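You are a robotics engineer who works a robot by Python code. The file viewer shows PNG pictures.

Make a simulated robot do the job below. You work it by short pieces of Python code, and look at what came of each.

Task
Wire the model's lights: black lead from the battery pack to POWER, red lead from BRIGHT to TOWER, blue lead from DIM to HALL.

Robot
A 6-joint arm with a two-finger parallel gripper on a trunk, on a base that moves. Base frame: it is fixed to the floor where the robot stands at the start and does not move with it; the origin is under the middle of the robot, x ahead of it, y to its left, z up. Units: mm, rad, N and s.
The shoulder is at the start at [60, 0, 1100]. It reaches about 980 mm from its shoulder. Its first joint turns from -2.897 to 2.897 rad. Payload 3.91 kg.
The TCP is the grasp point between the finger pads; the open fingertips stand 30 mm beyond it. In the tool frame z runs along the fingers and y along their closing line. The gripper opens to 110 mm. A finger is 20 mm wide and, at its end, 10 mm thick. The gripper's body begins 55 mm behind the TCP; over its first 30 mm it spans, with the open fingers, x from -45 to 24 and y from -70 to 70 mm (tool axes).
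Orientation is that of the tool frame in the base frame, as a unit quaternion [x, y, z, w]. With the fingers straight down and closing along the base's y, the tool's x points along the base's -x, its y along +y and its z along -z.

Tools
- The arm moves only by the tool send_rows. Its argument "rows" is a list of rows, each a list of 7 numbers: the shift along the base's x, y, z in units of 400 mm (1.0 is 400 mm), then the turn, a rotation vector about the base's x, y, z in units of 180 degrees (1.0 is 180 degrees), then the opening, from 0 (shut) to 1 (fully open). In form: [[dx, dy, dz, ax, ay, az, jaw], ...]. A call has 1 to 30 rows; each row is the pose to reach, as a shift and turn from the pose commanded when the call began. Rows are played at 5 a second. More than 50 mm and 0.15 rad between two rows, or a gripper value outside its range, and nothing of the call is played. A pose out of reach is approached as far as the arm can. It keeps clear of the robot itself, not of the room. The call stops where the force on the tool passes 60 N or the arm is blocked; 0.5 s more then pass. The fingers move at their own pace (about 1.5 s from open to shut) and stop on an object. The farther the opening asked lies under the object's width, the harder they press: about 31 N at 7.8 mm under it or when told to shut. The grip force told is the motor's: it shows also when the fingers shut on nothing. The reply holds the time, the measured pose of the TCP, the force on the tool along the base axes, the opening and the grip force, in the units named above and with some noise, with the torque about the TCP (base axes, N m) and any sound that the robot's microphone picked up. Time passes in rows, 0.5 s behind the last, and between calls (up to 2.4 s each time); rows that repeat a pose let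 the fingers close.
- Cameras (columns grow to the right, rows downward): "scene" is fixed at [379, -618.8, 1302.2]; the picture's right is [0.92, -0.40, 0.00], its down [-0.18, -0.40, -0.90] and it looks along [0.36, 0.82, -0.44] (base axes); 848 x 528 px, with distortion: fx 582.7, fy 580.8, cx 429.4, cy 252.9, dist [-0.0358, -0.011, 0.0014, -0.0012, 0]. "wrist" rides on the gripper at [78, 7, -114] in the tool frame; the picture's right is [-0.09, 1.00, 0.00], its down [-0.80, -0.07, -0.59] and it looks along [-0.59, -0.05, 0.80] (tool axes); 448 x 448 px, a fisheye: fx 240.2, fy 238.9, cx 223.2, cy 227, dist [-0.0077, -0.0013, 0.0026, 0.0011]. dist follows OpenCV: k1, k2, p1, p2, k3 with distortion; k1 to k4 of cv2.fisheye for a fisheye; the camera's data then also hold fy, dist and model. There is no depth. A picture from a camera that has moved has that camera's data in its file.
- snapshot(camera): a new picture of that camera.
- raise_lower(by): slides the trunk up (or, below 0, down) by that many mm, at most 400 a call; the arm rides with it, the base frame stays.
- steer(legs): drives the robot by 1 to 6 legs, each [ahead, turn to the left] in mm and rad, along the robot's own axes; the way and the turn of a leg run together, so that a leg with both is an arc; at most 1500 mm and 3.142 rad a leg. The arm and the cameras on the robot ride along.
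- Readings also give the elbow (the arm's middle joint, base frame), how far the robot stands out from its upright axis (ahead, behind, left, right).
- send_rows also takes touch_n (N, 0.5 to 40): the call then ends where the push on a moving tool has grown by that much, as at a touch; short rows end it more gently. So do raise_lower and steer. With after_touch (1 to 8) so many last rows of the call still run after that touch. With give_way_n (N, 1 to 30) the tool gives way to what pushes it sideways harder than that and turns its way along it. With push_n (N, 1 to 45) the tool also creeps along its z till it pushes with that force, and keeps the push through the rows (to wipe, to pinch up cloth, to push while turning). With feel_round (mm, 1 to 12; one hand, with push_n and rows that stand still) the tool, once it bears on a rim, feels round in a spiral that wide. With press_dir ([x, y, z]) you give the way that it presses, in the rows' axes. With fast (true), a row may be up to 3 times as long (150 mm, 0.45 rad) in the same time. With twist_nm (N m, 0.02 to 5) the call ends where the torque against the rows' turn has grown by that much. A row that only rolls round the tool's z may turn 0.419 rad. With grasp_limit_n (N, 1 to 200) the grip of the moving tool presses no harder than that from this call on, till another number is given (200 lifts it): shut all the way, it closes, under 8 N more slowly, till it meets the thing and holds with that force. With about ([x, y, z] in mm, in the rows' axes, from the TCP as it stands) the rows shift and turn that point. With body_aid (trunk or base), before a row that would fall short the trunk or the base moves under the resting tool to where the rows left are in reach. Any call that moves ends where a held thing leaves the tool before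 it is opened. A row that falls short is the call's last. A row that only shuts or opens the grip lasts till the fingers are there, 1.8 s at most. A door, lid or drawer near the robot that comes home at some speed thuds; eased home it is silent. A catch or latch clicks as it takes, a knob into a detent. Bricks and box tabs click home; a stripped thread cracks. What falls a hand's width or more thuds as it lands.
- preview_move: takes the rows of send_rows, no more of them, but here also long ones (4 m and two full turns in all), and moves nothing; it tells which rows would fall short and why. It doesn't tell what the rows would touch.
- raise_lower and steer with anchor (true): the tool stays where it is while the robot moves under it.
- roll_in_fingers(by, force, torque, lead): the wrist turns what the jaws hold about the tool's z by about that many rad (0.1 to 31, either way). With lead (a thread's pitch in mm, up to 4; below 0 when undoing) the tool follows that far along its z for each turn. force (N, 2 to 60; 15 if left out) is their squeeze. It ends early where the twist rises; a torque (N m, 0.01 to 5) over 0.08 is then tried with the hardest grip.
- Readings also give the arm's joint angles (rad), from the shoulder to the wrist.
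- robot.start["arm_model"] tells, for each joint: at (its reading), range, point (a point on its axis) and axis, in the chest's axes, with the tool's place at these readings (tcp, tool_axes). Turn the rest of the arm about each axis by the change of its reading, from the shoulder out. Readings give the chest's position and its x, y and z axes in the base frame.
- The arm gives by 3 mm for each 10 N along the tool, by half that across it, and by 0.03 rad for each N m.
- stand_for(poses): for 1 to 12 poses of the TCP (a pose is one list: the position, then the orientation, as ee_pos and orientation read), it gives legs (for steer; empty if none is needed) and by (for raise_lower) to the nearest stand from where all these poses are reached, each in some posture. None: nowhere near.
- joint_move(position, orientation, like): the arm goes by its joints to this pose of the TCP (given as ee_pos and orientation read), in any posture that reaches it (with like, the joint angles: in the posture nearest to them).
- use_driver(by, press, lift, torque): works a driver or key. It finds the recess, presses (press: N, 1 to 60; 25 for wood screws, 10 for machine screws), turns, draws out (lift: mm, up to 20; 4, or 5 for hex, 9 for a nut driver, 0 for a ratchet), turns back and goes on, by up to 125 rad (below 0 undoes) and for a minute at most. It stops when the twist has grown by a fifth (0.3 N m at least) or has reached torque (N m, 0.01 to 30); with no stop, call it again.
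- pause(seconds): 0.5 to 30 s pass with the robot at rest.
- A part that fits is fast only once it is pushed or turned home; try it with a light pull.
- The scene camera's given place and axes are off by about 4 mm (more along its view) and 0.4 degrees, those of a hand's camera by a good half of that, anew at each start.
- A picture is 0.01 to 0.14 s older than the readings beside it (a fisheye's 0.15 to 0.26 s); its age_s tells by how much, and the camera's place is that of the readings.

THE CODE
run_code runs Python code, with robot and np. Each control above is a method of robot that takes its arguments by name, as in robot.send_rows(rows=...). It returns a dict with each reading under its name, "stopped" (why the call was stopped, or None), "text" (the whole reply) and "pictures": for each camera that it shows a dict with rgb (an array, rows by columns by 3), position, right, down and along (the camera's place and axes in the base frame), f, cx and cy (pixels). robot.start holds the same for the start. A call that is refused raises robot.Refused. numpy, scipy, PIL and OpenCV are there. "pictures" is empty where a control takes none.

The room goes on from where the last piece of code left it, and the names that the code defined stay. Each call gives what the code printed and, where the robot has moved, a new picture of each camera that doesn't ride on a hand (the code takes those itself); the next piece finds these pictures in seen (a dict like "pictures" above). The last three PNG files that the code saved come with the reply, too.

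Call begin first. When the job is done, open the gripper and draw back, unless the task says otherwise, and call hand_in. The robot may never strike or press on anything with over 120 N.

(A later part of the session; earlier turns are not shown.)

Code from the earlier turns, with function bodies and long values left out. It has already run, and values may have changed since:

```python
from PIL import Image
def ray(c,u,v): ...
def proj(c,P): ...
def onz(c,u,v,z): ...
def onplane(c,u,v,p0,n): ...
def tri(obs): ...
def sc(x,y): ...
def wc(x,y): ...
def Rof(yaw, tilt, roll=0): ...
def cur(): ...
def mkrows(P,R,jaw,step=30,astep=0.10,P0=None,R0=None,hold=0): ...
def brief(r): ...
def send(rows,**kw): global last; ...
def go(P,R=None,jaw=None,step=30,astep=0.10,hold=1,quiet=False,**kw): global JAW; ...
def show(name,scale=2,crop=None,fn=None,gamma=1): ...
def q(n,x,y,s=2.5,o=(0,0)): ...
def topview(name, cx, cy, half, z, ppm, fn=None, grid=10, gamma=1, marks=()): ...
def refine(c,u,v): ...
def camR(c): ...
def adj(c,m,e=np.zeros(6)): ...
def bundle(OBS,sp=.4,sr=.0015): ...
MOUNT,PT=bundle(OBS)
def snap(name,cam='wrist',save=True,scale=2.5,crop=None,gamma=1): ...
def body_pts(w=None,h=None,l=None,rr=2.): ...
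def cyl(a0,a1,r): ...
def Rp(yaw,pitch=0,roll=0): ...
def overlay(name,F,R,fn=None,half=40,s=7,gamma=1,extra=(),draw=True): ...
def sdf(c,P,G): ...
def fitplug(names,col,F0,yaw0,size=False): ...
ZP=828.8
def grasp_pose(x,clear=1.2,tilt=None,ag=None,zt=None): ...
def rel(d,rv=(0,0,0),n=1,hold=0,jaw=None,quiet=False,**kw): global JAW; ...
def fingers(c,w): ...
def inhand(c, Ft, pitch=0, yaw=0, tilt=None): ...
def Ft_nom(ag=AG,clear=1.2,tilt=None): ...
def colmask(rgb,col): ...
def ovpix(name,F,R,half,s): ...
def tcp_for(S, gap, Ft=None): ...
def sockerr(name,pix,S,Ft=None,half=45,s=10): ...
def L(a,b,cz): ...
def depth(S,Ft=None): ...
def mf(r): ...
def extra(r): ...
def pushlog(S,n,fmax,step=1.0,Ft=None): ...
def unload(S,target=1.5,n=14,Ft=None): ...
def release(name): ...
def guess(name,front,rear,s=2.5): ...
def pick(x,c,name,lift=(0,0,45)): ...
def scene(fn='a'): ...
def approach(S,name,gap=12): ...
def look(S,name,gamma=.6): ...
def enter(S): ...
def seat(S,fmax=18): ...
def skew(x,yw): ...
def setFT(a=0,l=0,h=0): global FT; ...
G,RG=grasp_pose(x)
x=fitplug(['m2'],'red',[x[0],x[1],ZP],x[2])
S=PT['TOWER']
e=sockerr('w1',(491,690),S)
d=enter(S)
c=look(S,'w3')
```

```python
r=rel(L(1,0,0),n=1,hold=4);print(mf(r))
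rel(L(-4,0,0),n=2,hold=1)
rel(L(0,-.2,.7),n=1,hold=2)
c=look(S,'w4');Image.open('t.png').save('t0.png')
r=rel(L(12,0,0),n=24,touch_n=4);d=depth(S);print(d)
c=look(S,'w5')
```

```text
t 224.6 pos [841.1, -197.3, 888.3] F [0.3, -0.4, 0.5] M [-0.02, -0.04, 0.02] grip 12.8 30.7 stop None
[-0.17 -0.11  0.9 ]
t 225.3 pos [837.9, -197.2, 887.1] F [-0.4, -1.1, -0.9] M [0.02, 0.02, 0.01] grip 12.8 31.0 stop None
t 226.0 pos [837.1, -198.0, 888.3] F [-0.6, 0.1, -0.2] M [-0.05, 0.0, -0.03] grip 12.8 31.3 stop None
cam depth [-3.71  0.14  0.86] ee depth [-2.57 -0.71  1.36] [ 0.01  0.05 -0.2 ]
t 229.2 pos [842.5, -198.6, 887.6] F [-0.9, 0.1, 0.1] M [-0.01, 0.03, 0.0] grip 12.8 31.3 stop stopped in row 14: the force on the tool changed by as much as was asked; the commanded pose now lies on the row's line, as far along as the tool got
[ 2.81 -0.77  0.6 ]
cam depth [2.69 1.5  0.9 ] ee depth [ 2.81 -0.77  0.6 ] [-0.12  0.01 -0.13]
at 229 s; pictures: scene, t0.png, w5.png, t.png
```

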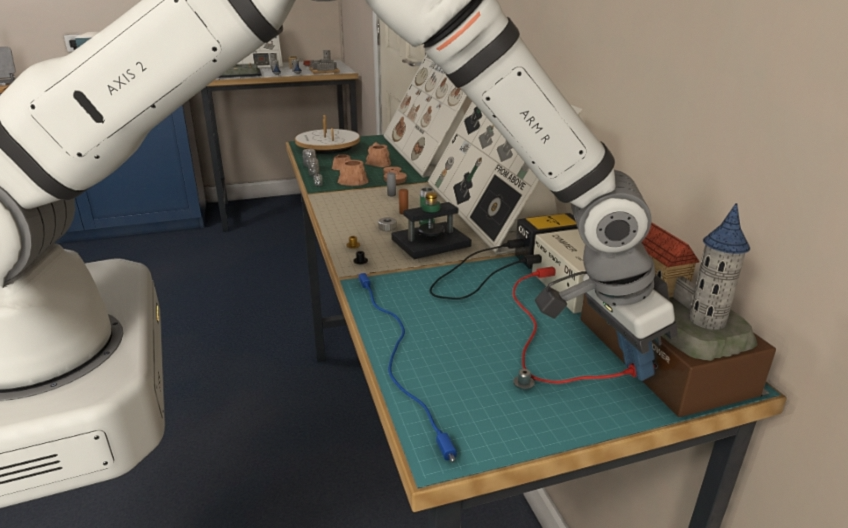

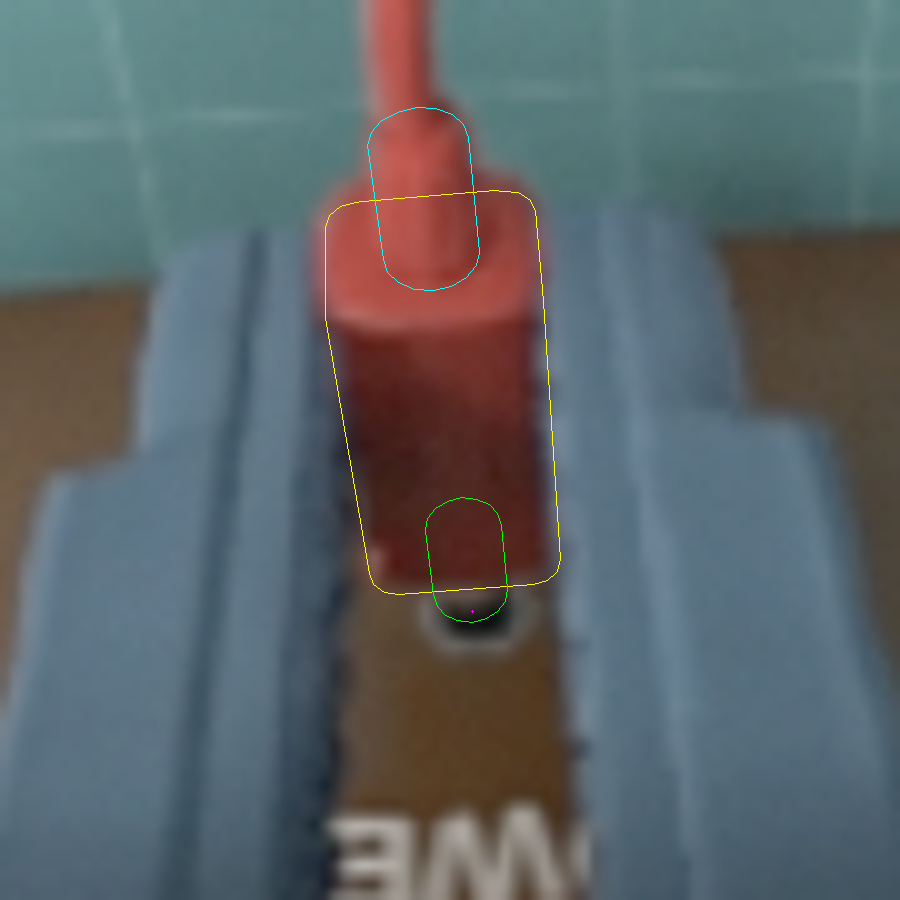

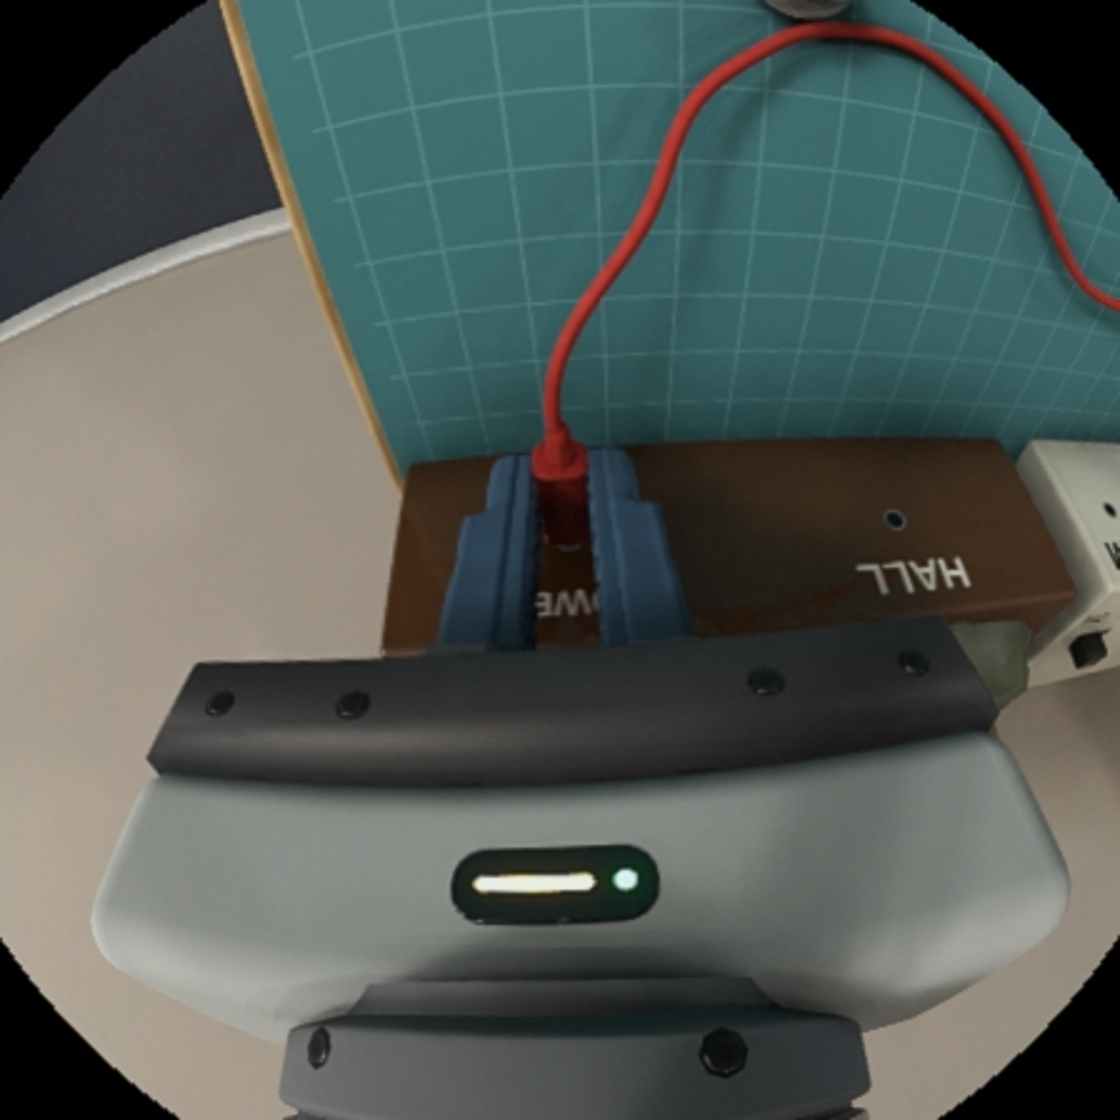

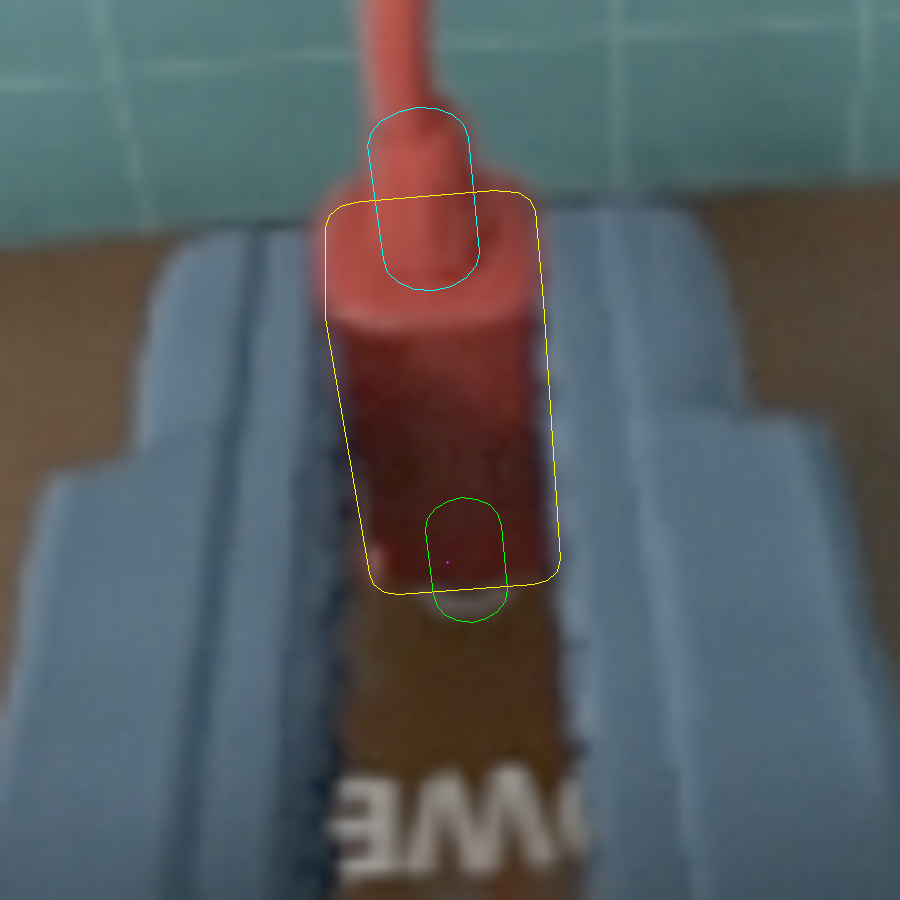

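```python
print(seat(S))
c=look(S,'w6');snap('a',cam='scene',scale=4,crop=(500,190,790,430))
```

```text
0 depth [ 2.91 -0.86  0.7 ] F [-2.8   0.88  0.8 ] M [0.0, 0.07, 0.0] []
1 depth [4.32 1.05 1.7 ] F [-5.53  0.27  0.68] M [0.0, 0.15, 0.0] []
2 depth [4.64 0.99 1.69] F [-6.56  1.69 -1.01] M [0.06, 0.18, 0.07] []
3 depth [ 6.27 -0.21  1.29] F [-8.43  0.89  0.29] M [0.01, 0.17, 0.04] []
4 depth [7.11 0.34 1.49] F [-10.69  -0.87   2.15] M [-0.01, 0.19, -0.03] []
5 depth [8.75 0.98 1.28] F [-8.82 -0.26  1.79] M [0.02, 0.17, -0.03] []
6 depth [10.53  0.19  1.39] F [-9.17 -0.86  1.6 ] M [0.03, 0.21, -0.02] ['heard: snap']
7 depth [10.52  0.18  1.38] F [-13.38  -0.75   2.07] M [0.02, 0.24, -0.02] []
8 depth [10.62  0.21  1.38] F [-15.24   0.23   2.54] M [0.0, 0.28, 0.02] []
True
cam depth [8.86 1.26 0.56] ee depth [10.62  0.21  1.38] [ 0.11  0.75 -0.12]
at 237 s; pictures: scene, w6.png, t.png, a.png
```

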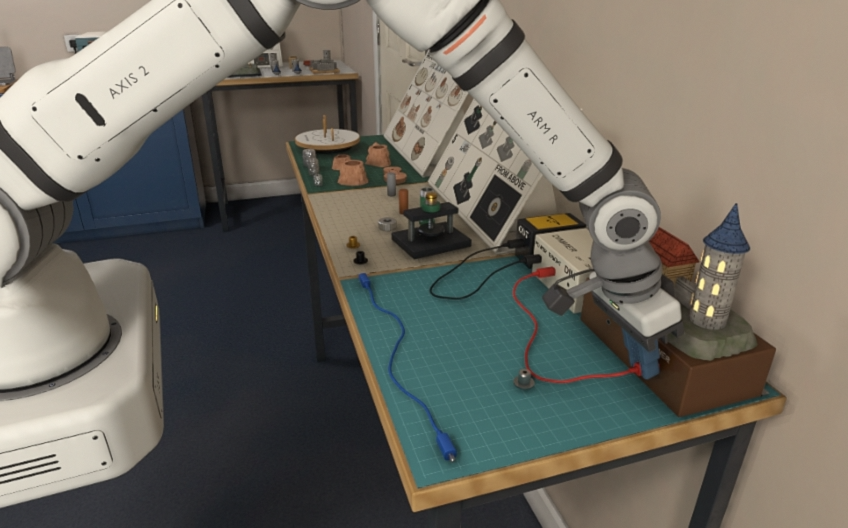

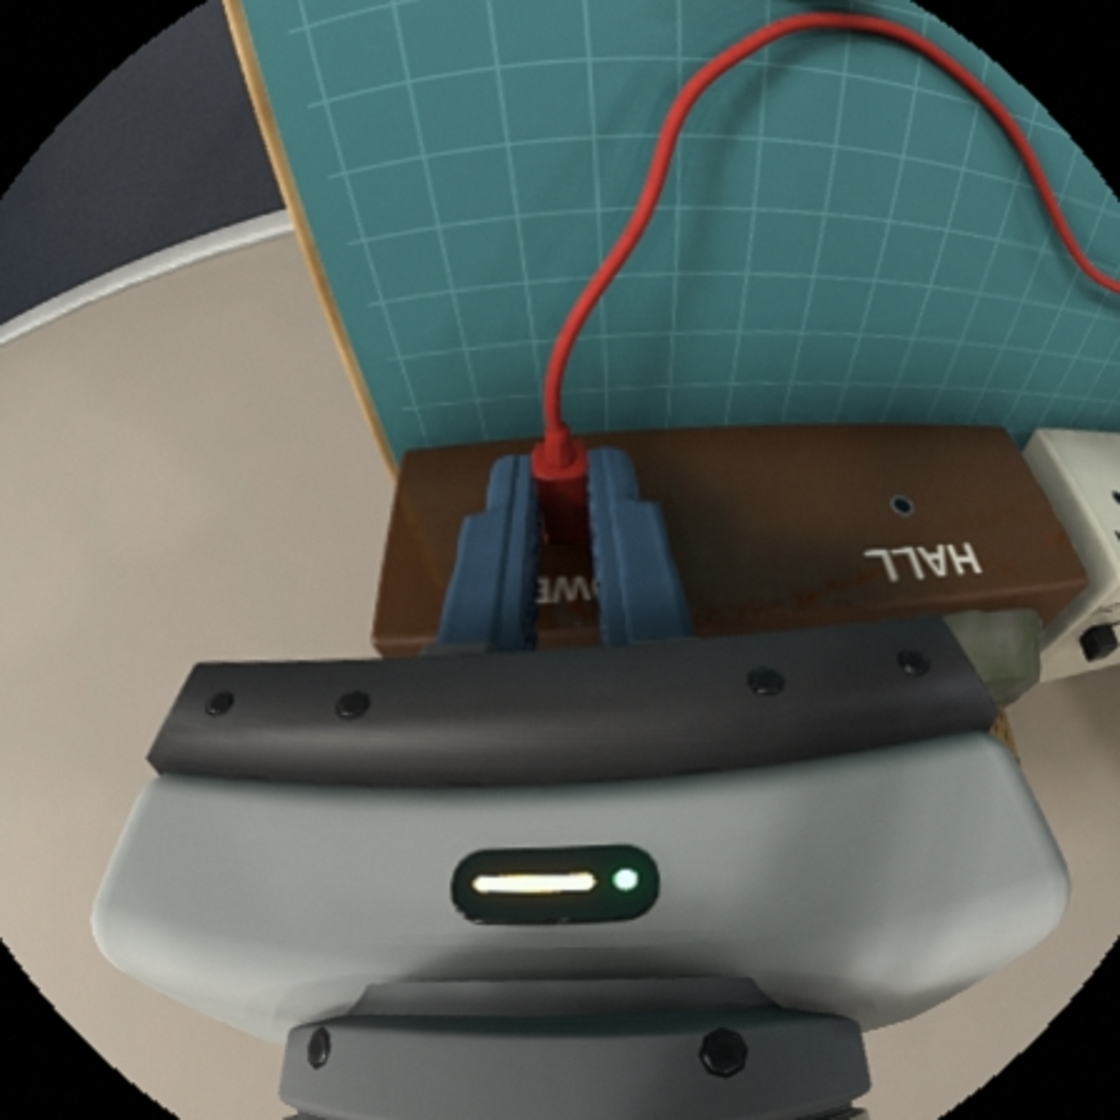

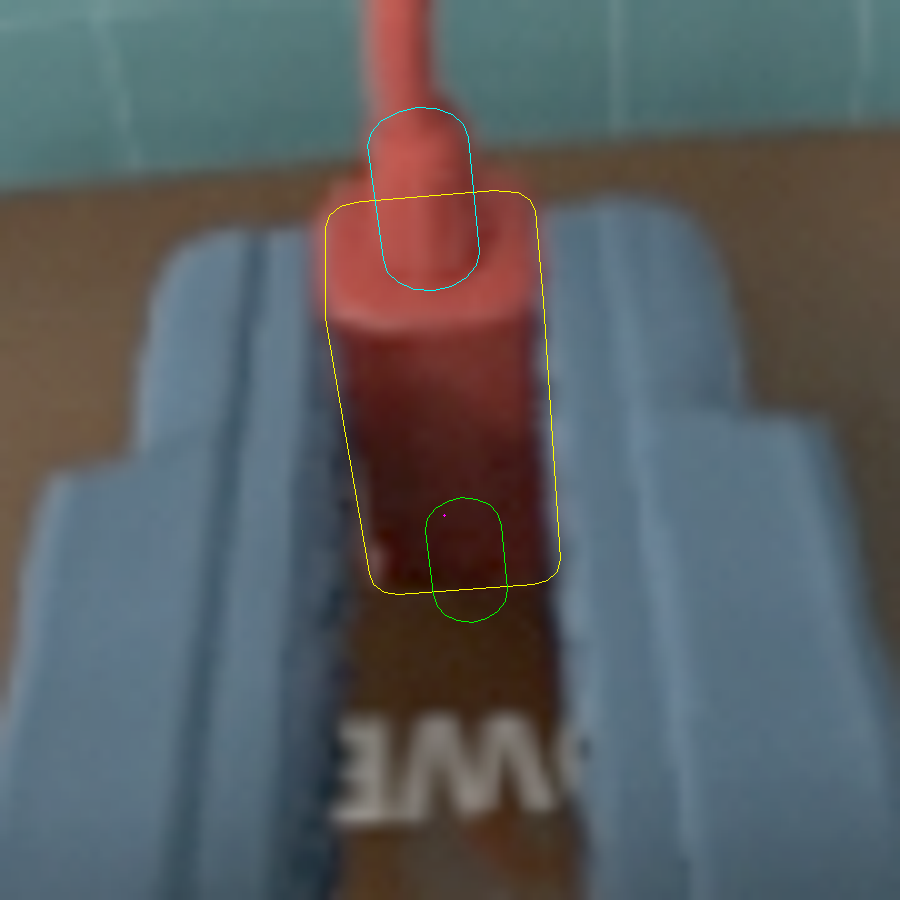

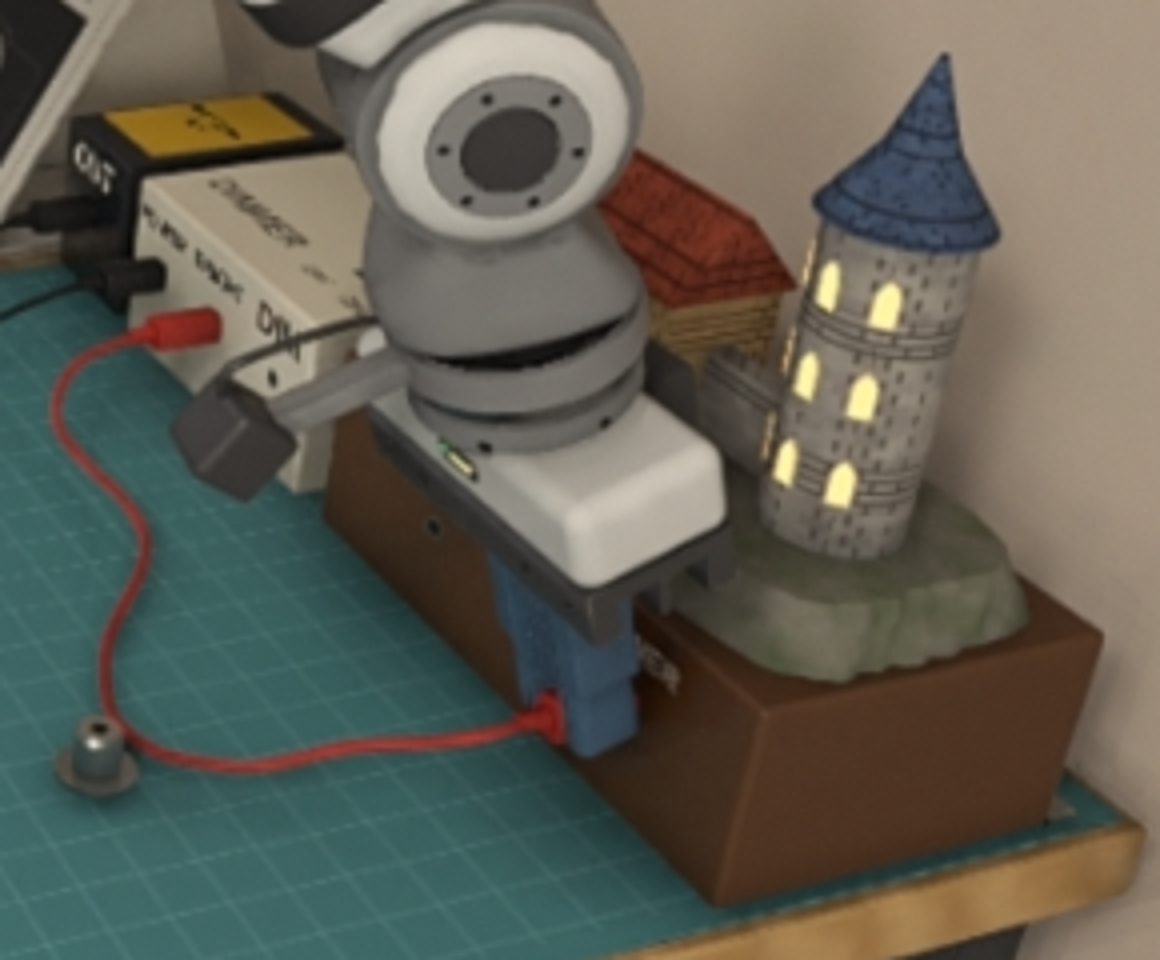

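```python
unload(S)
release('c')
go([770,-150,990],Rof(0,15))
go([660,100,990],Rof(50,10))
go([626,205,950],Rof(84,10));snap('u1')
```

```text
0 depth [10.58  0.24  1.44] F [-13.4   -0.51   2.16] M [0.04, 0.24, 0.08] []
1 depth [10.59  0.28  1.44] F [-7.78  0.31  1.3 ] M [0.03, 0.14, -0.02] []
2 depth [10.59  0.27  1.34] F [-3.03  0.41  0.78] M [0.0, 0.07, 0.05] []
3 depth [10.64  0.28  1.4 ] F [-2.75  0.56  1.08] M [0.03, 0.06, 0.03] []
4 depth [10.6   0.23  1.36] F [ 1.77 -0.65  0.82] M [0.0, -0.08, -0.03] []
t 243.9 pos [851.1, -197.6, 887.5] F [1.0, 0.1, 0.7] M [-0.04, 0.0, 0.0] grip 29.9 0.1 stop None
[]
t 245.5 pos [837.0, -196.2, 926.6] F [-0.7, 0.6, 0.1] M [0.03, -0.01, -0.02] grip 29.9 0.1 stop None
[]
t 247.0 pos [772.7, -151.0, 991.6] F [-0.1, 0.2, 0.2] M [0.0, -0.01, 0.06] grip 29.9 0.0 stop None
t 249.6 pos [659.6, 99.3, 989.8] F [-0.2, 0.1, 0.3] M [-0.01, 0.0, 0.01] grip 29.9 0.1 stop None
t 251.3 pos [625.5, 205.1, 950.7] F [-0.2, -0.4, 0.8] M [-0.01, -0.03, 0.0] grip 29.9 0.0 stop None
at 251 s; pictures: scene, c.png, u1.png
```

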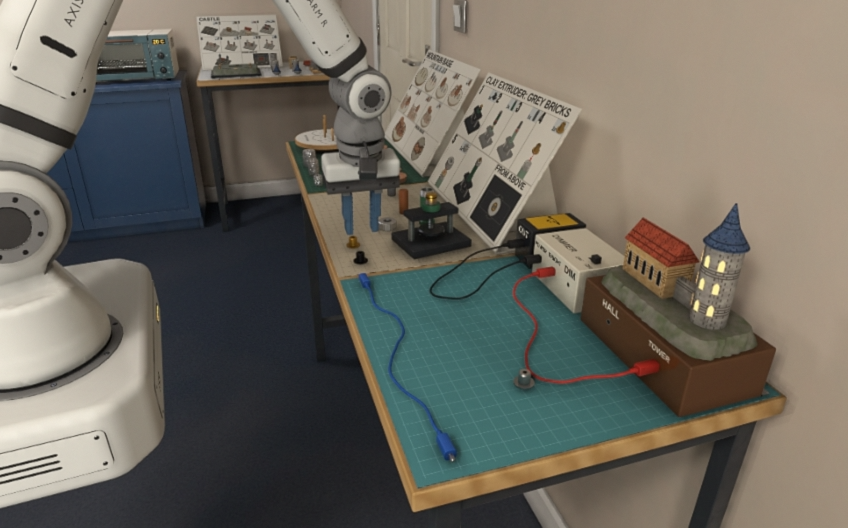

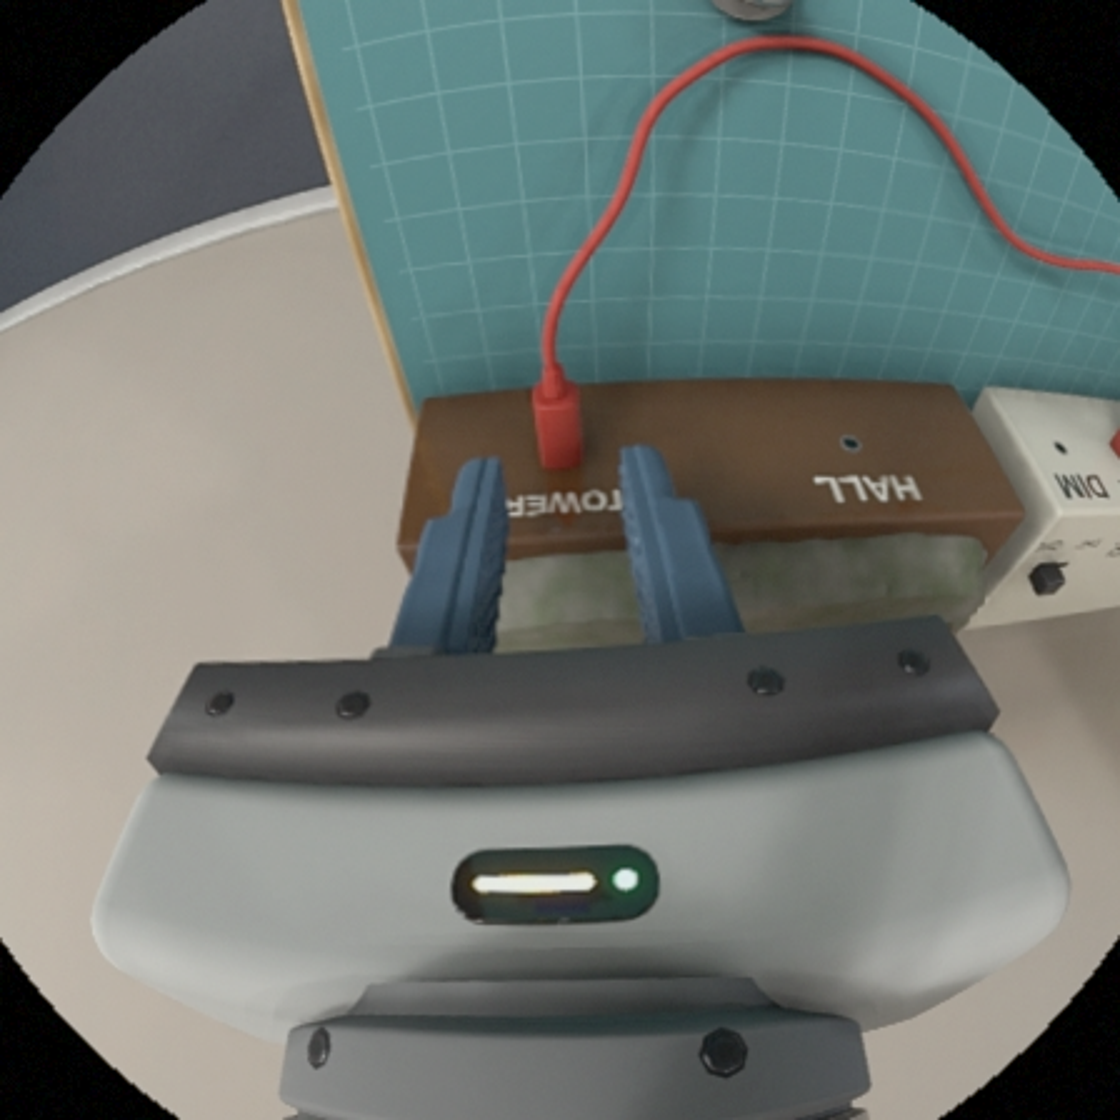

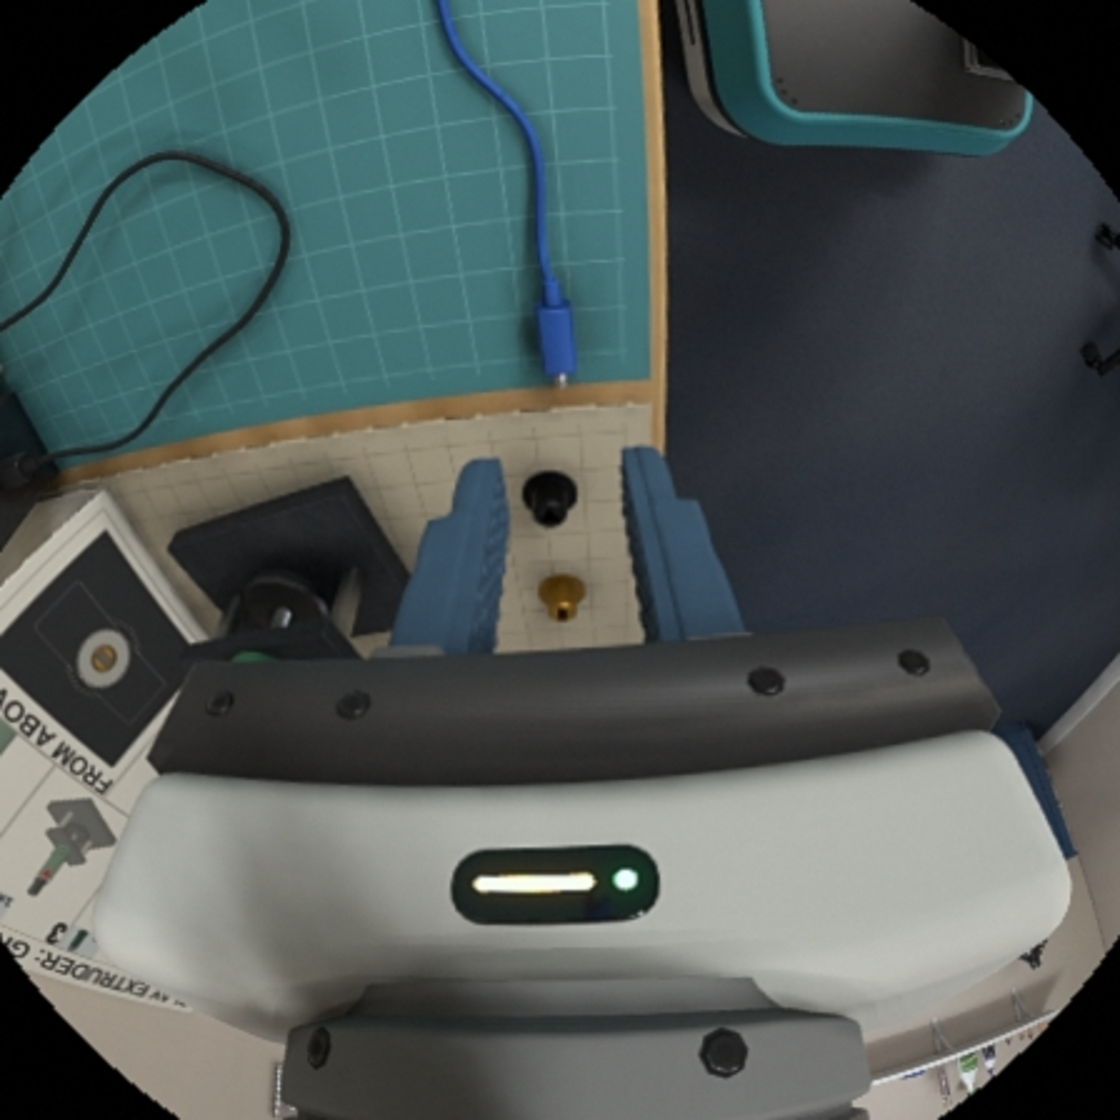

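```python
setFT()
x=guess('u1',(560,373),(554,306));x=fitplug(['u1'],'blue',[x[0],x[1],ZP],x[2]);print(x)
G,RG=grasp_pose(x)
go(G+[0,0,28],RG,jaw=.28,hold=2,step=20)
c=snap('u2',save=False);x=fitplug(['u2'],'blue',[x[0],x[1],ZP],x[2]);print(x,c['Pt'])
overlay('u2',[x[0],x[1],ZP],Rp(x[2]),'t0.png',half=60,gamma=.7)
if pick(x,c,'bf',lift=(8,-5,45)):
    go([720,150,935],Rof(60,20),step=15);scene('a')
```

```text
[627.08 222.72  85.16]
t 252.6 pos [626.4, 197.9, 883.1] F [-0.2, -0.3, -0.8] M [0.01, -0.01, 0.04] grip 30.9 0.1 stop None
[626.58 224.46  85.31] [624.18 199.6  882.15]
shift [ -0.4   -0.76 -21.83] [-0.03  0.15  0.26]
t 255.2 pos [624.6, 198.1, 861.3] F [0.0, -0.6, -0.1] M [0.02, 0.01, -0.02] grip 30.9 0.1 stop None
t 259.5 pos [624.6, 197.9, 853.4] F [0.5, 1.2, 1.3] M [0.0, -0.03, 0.01] grip 30.8 0.0 stop stopped in row 19: the force on the tool changed by as much as was asked; the commanded pose now lies on the row's line, as far along as the tool got
t 259.9 pos [625.3, 199.1, 855.5] F [0.4, -0.5, -0.3] M [-0.01, -0.01, 0.03] grip 30.5 0.0 stop None
t 261.9 pos [625.4, 199.1, 855.2] F [0.2, -0.1, 0.3] M [0.0, -0.02, -0.04] grip 12.8 31.1 stop None
t 263.8 pos [632.6, 192.1, 902.0] F [0.2, 0.0, 0.0] M [-0.01, -0.01, -0.02] grip 12.8 30.9 stop None
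[]
t 265.6 pos [721.7, 151.7, 933.5] F [-0.1, -0.5, -1.5] M [-0.05, 0.01, 0.01] grip 12.8 31.3 stop None
at 266 s; pictures: scene, t0.png, t.png, a.png
```

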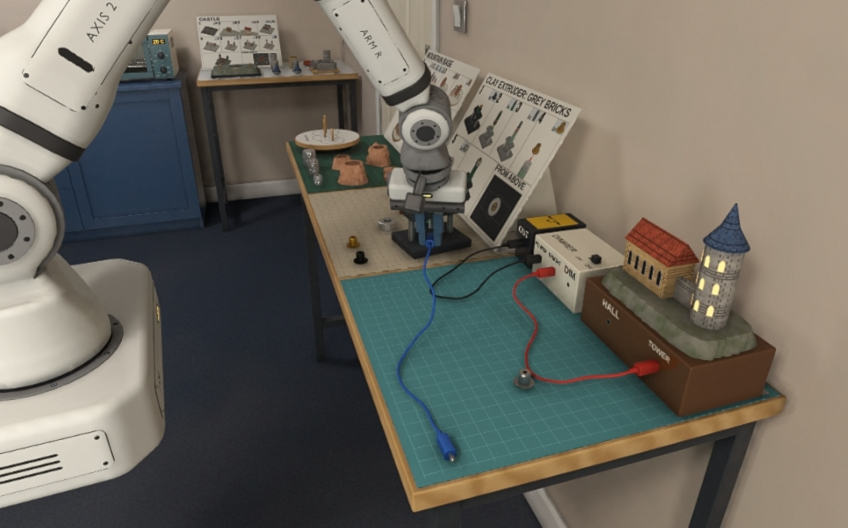

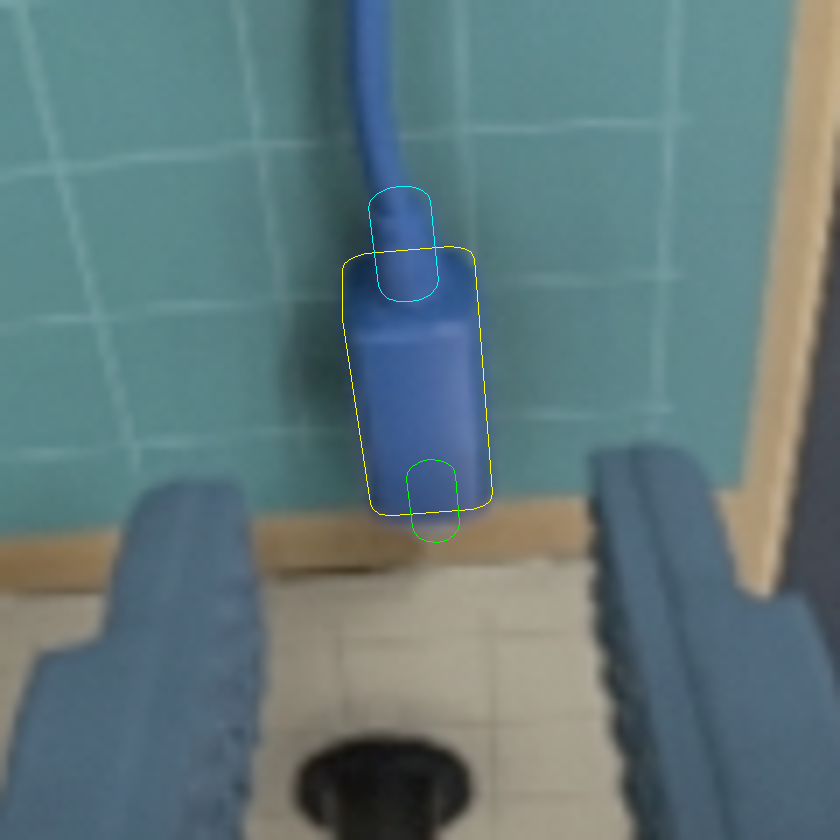

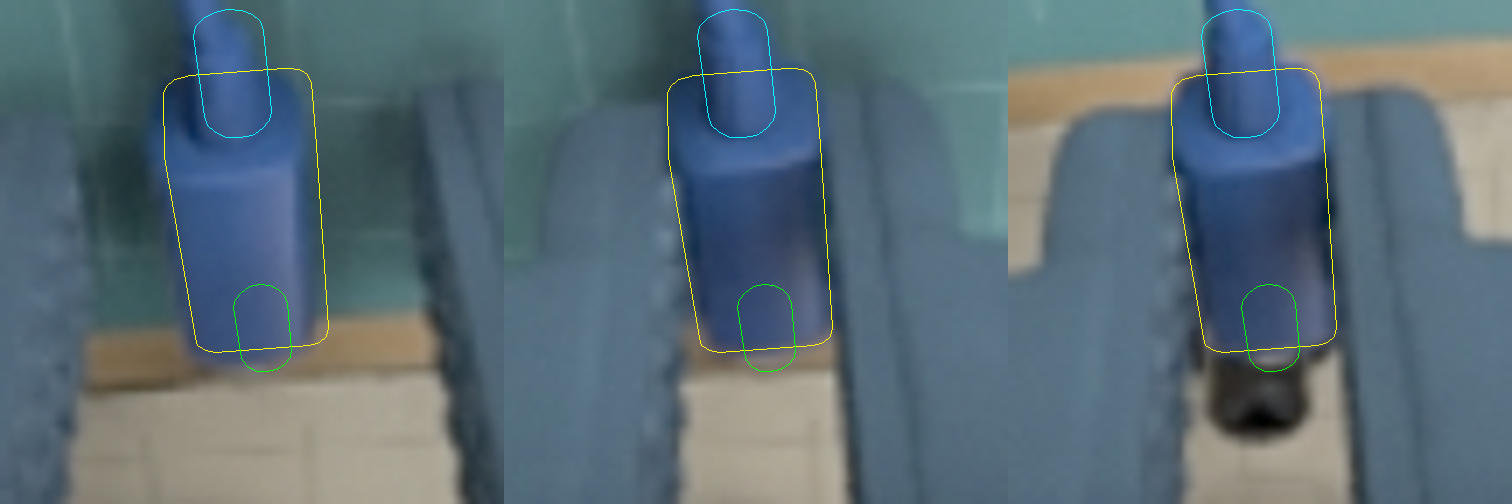

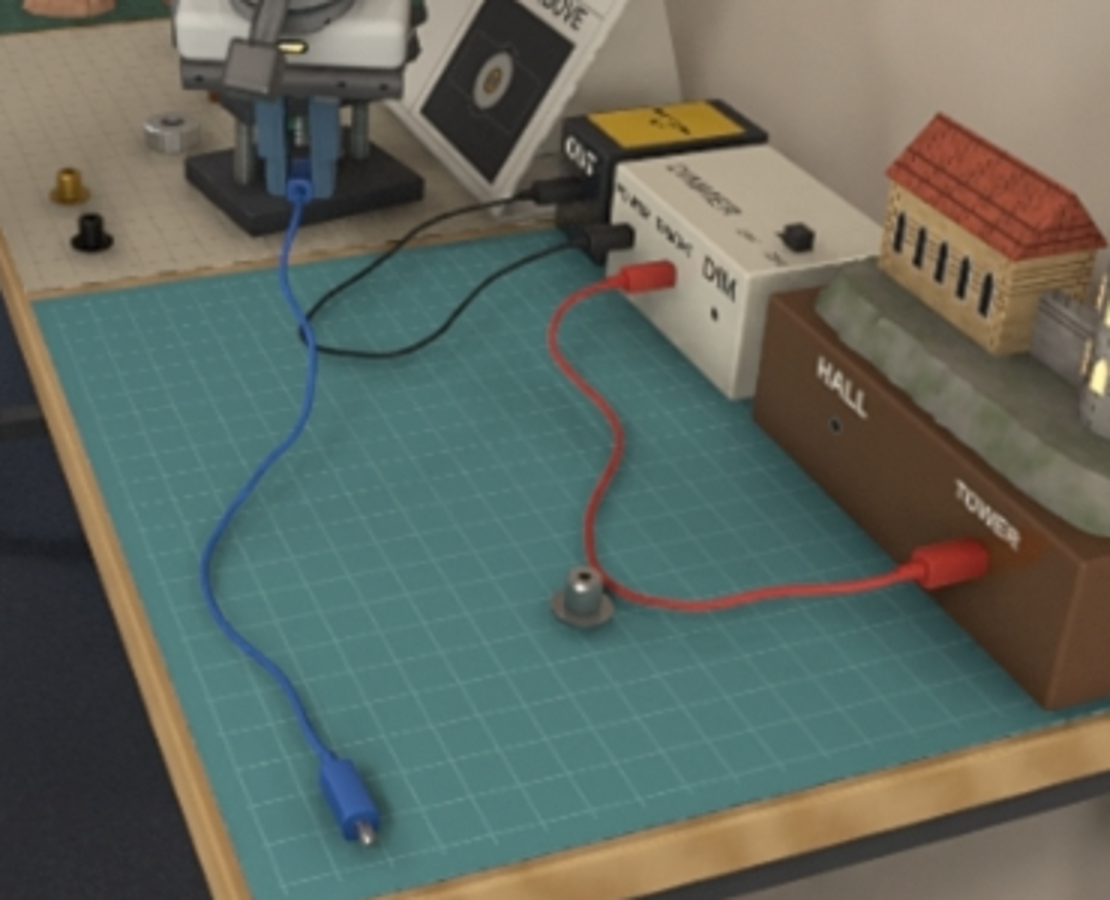

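```python
go([800,80,940],Rof(25,20),step=15)
go([835,22,930],Rof(0,20),step=15)
S=PT['DIM'];c=approach(S,'d1');scene('a')
```

```text
t 267.6 pos [797.1, 78.9, 938.8] F [-0.4, -0.2, 0.2] M [0.0, 0.01, 0.02] grip 12.8 31.0 stop None
t 269.2 pos [835.2, 21.1, 932.1] F [-0.2, 0.0, 0.8] M [0.01, 0.03, -0.01] grip 12.8 31.3 stop None
t 270.0 pos [837.9, 22.7, 906.8] F [-0.1, 0.1, -0.3] M [-0.01, -0.02, 0.02] grip 12.8 31.3 stop None
t 271.2 pos [850.2, 19.7, 888.1] F [-0.1, -0.1, -0.8] M [0.0, 0.01, 0.01] grip 12.8 30.7 stop None
cam depth [-12.32   2.01   0.44] ee depth [-12.53  -0.48   0.39] [0.04 0.03 0.01]
at 271 s; pictures: scene, d1.png, t.png, a.png
```

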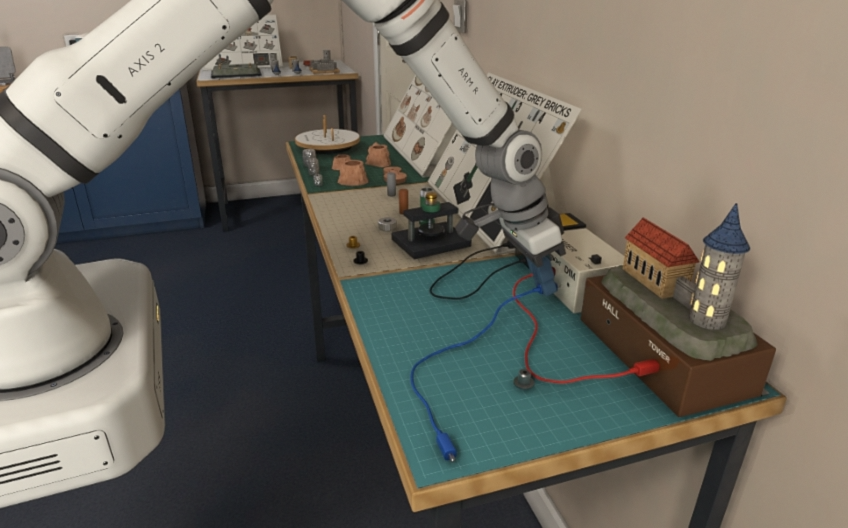

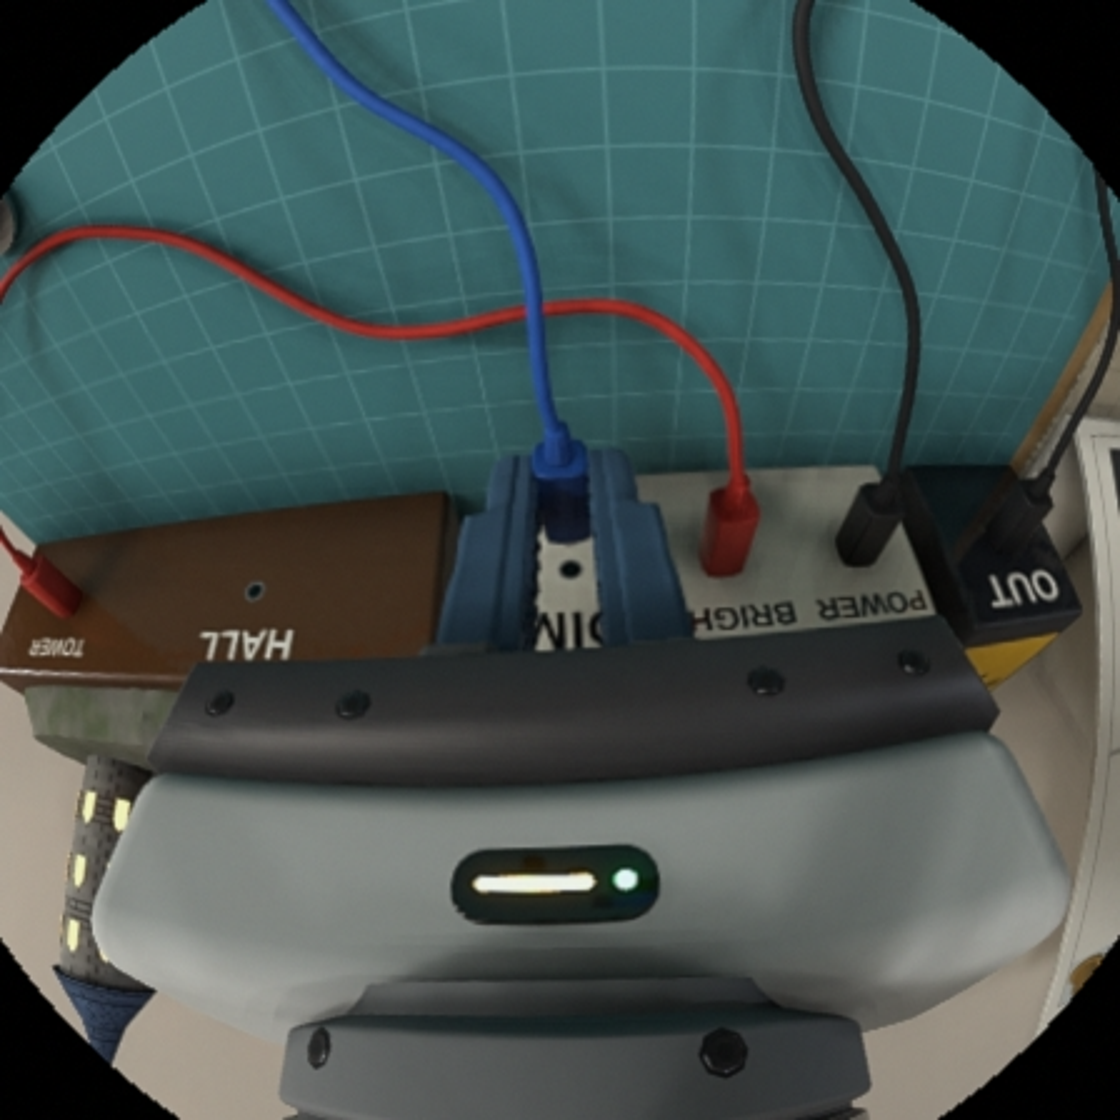

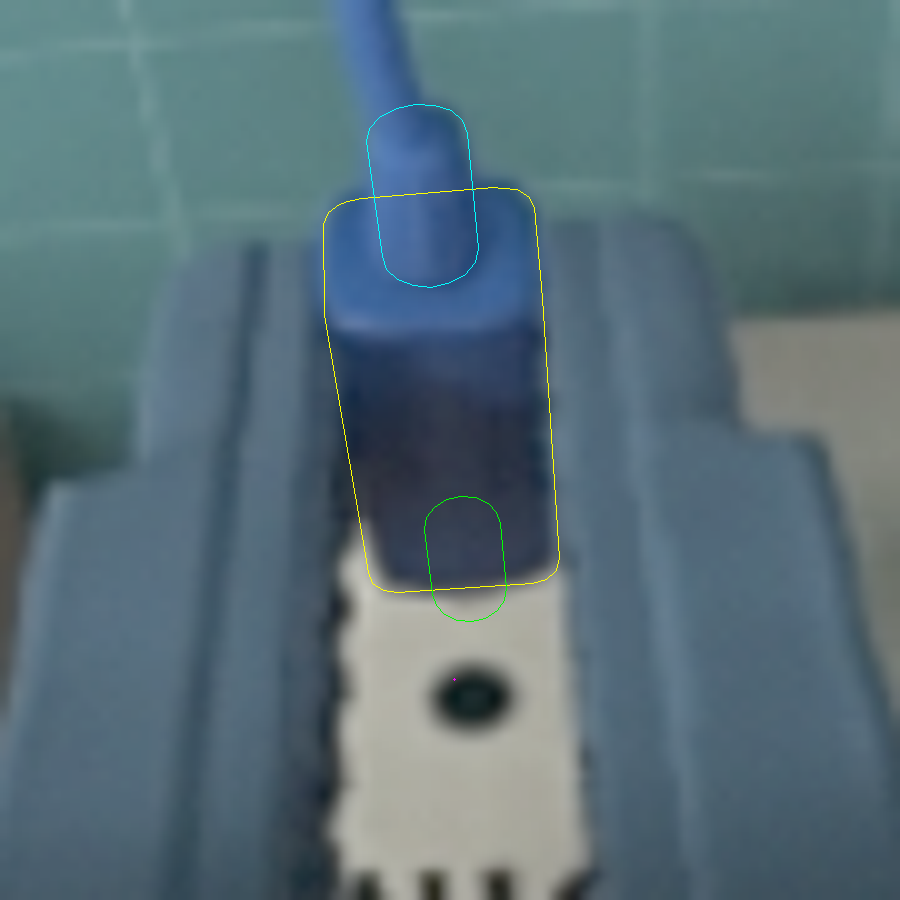

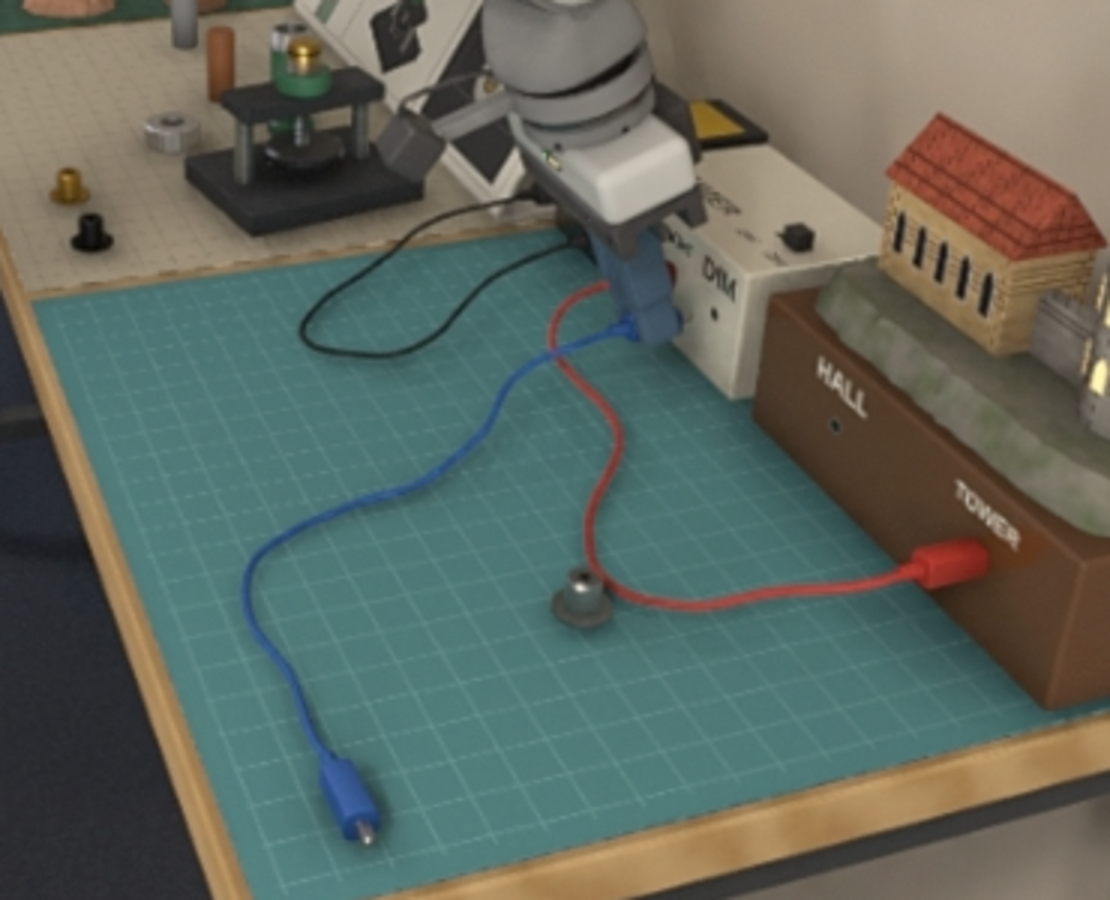

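```python
e=sockerr('d1',(472,697),S)
rel(L(e[0]-5.5,e[1],min(e[2],.9)),n=4,hold=2)
c=look(S,'d2');Image.open('t.png').save('t0.png')
d=enter(S)
if d[0]>2.5: print(seat(S))
c=look(S,'d3')
```

```text
socket - tip (ahead,left,up) [12.32 -0.67  1.37] socket seen [896.4   16.26 862.93]
t 272.6 pos [857.1, 18.9, 888.7] F [1.0, 0.0, -0.7] M [0.0, -0.03, 0.0] grip 12.8 30.8 stop None
cam depth [-6.58  0.1   0.89] ee depth [-5.59 -0.59  0.99] [0.14 0.04 0.11]
t 276.0 pos [863.7, 17.6, 888.6] F [0.0, -0.3, 1.2] M [0.02, -0.03, 0.02] grip 12.8 30.8 stop stopped in row 15: the force on the tool changed by as much as was asked; the commanded pose now lies on the row's line, as far along as the tool got
touch at [ 1.11 -1.23  0.89] ["stopped in row 15: the force on the tool changed by as much as was asked; the commanded pose now lies on the row's line, as far along as the tool got"]
cam depth [-0.67  1.02  0.89] ee depth [ 1.11 -1.23  0.89] [ 0.12 -0.    0.1 ]
at 276 s; pictures: scene, t0.png, d3.png, t.png
```

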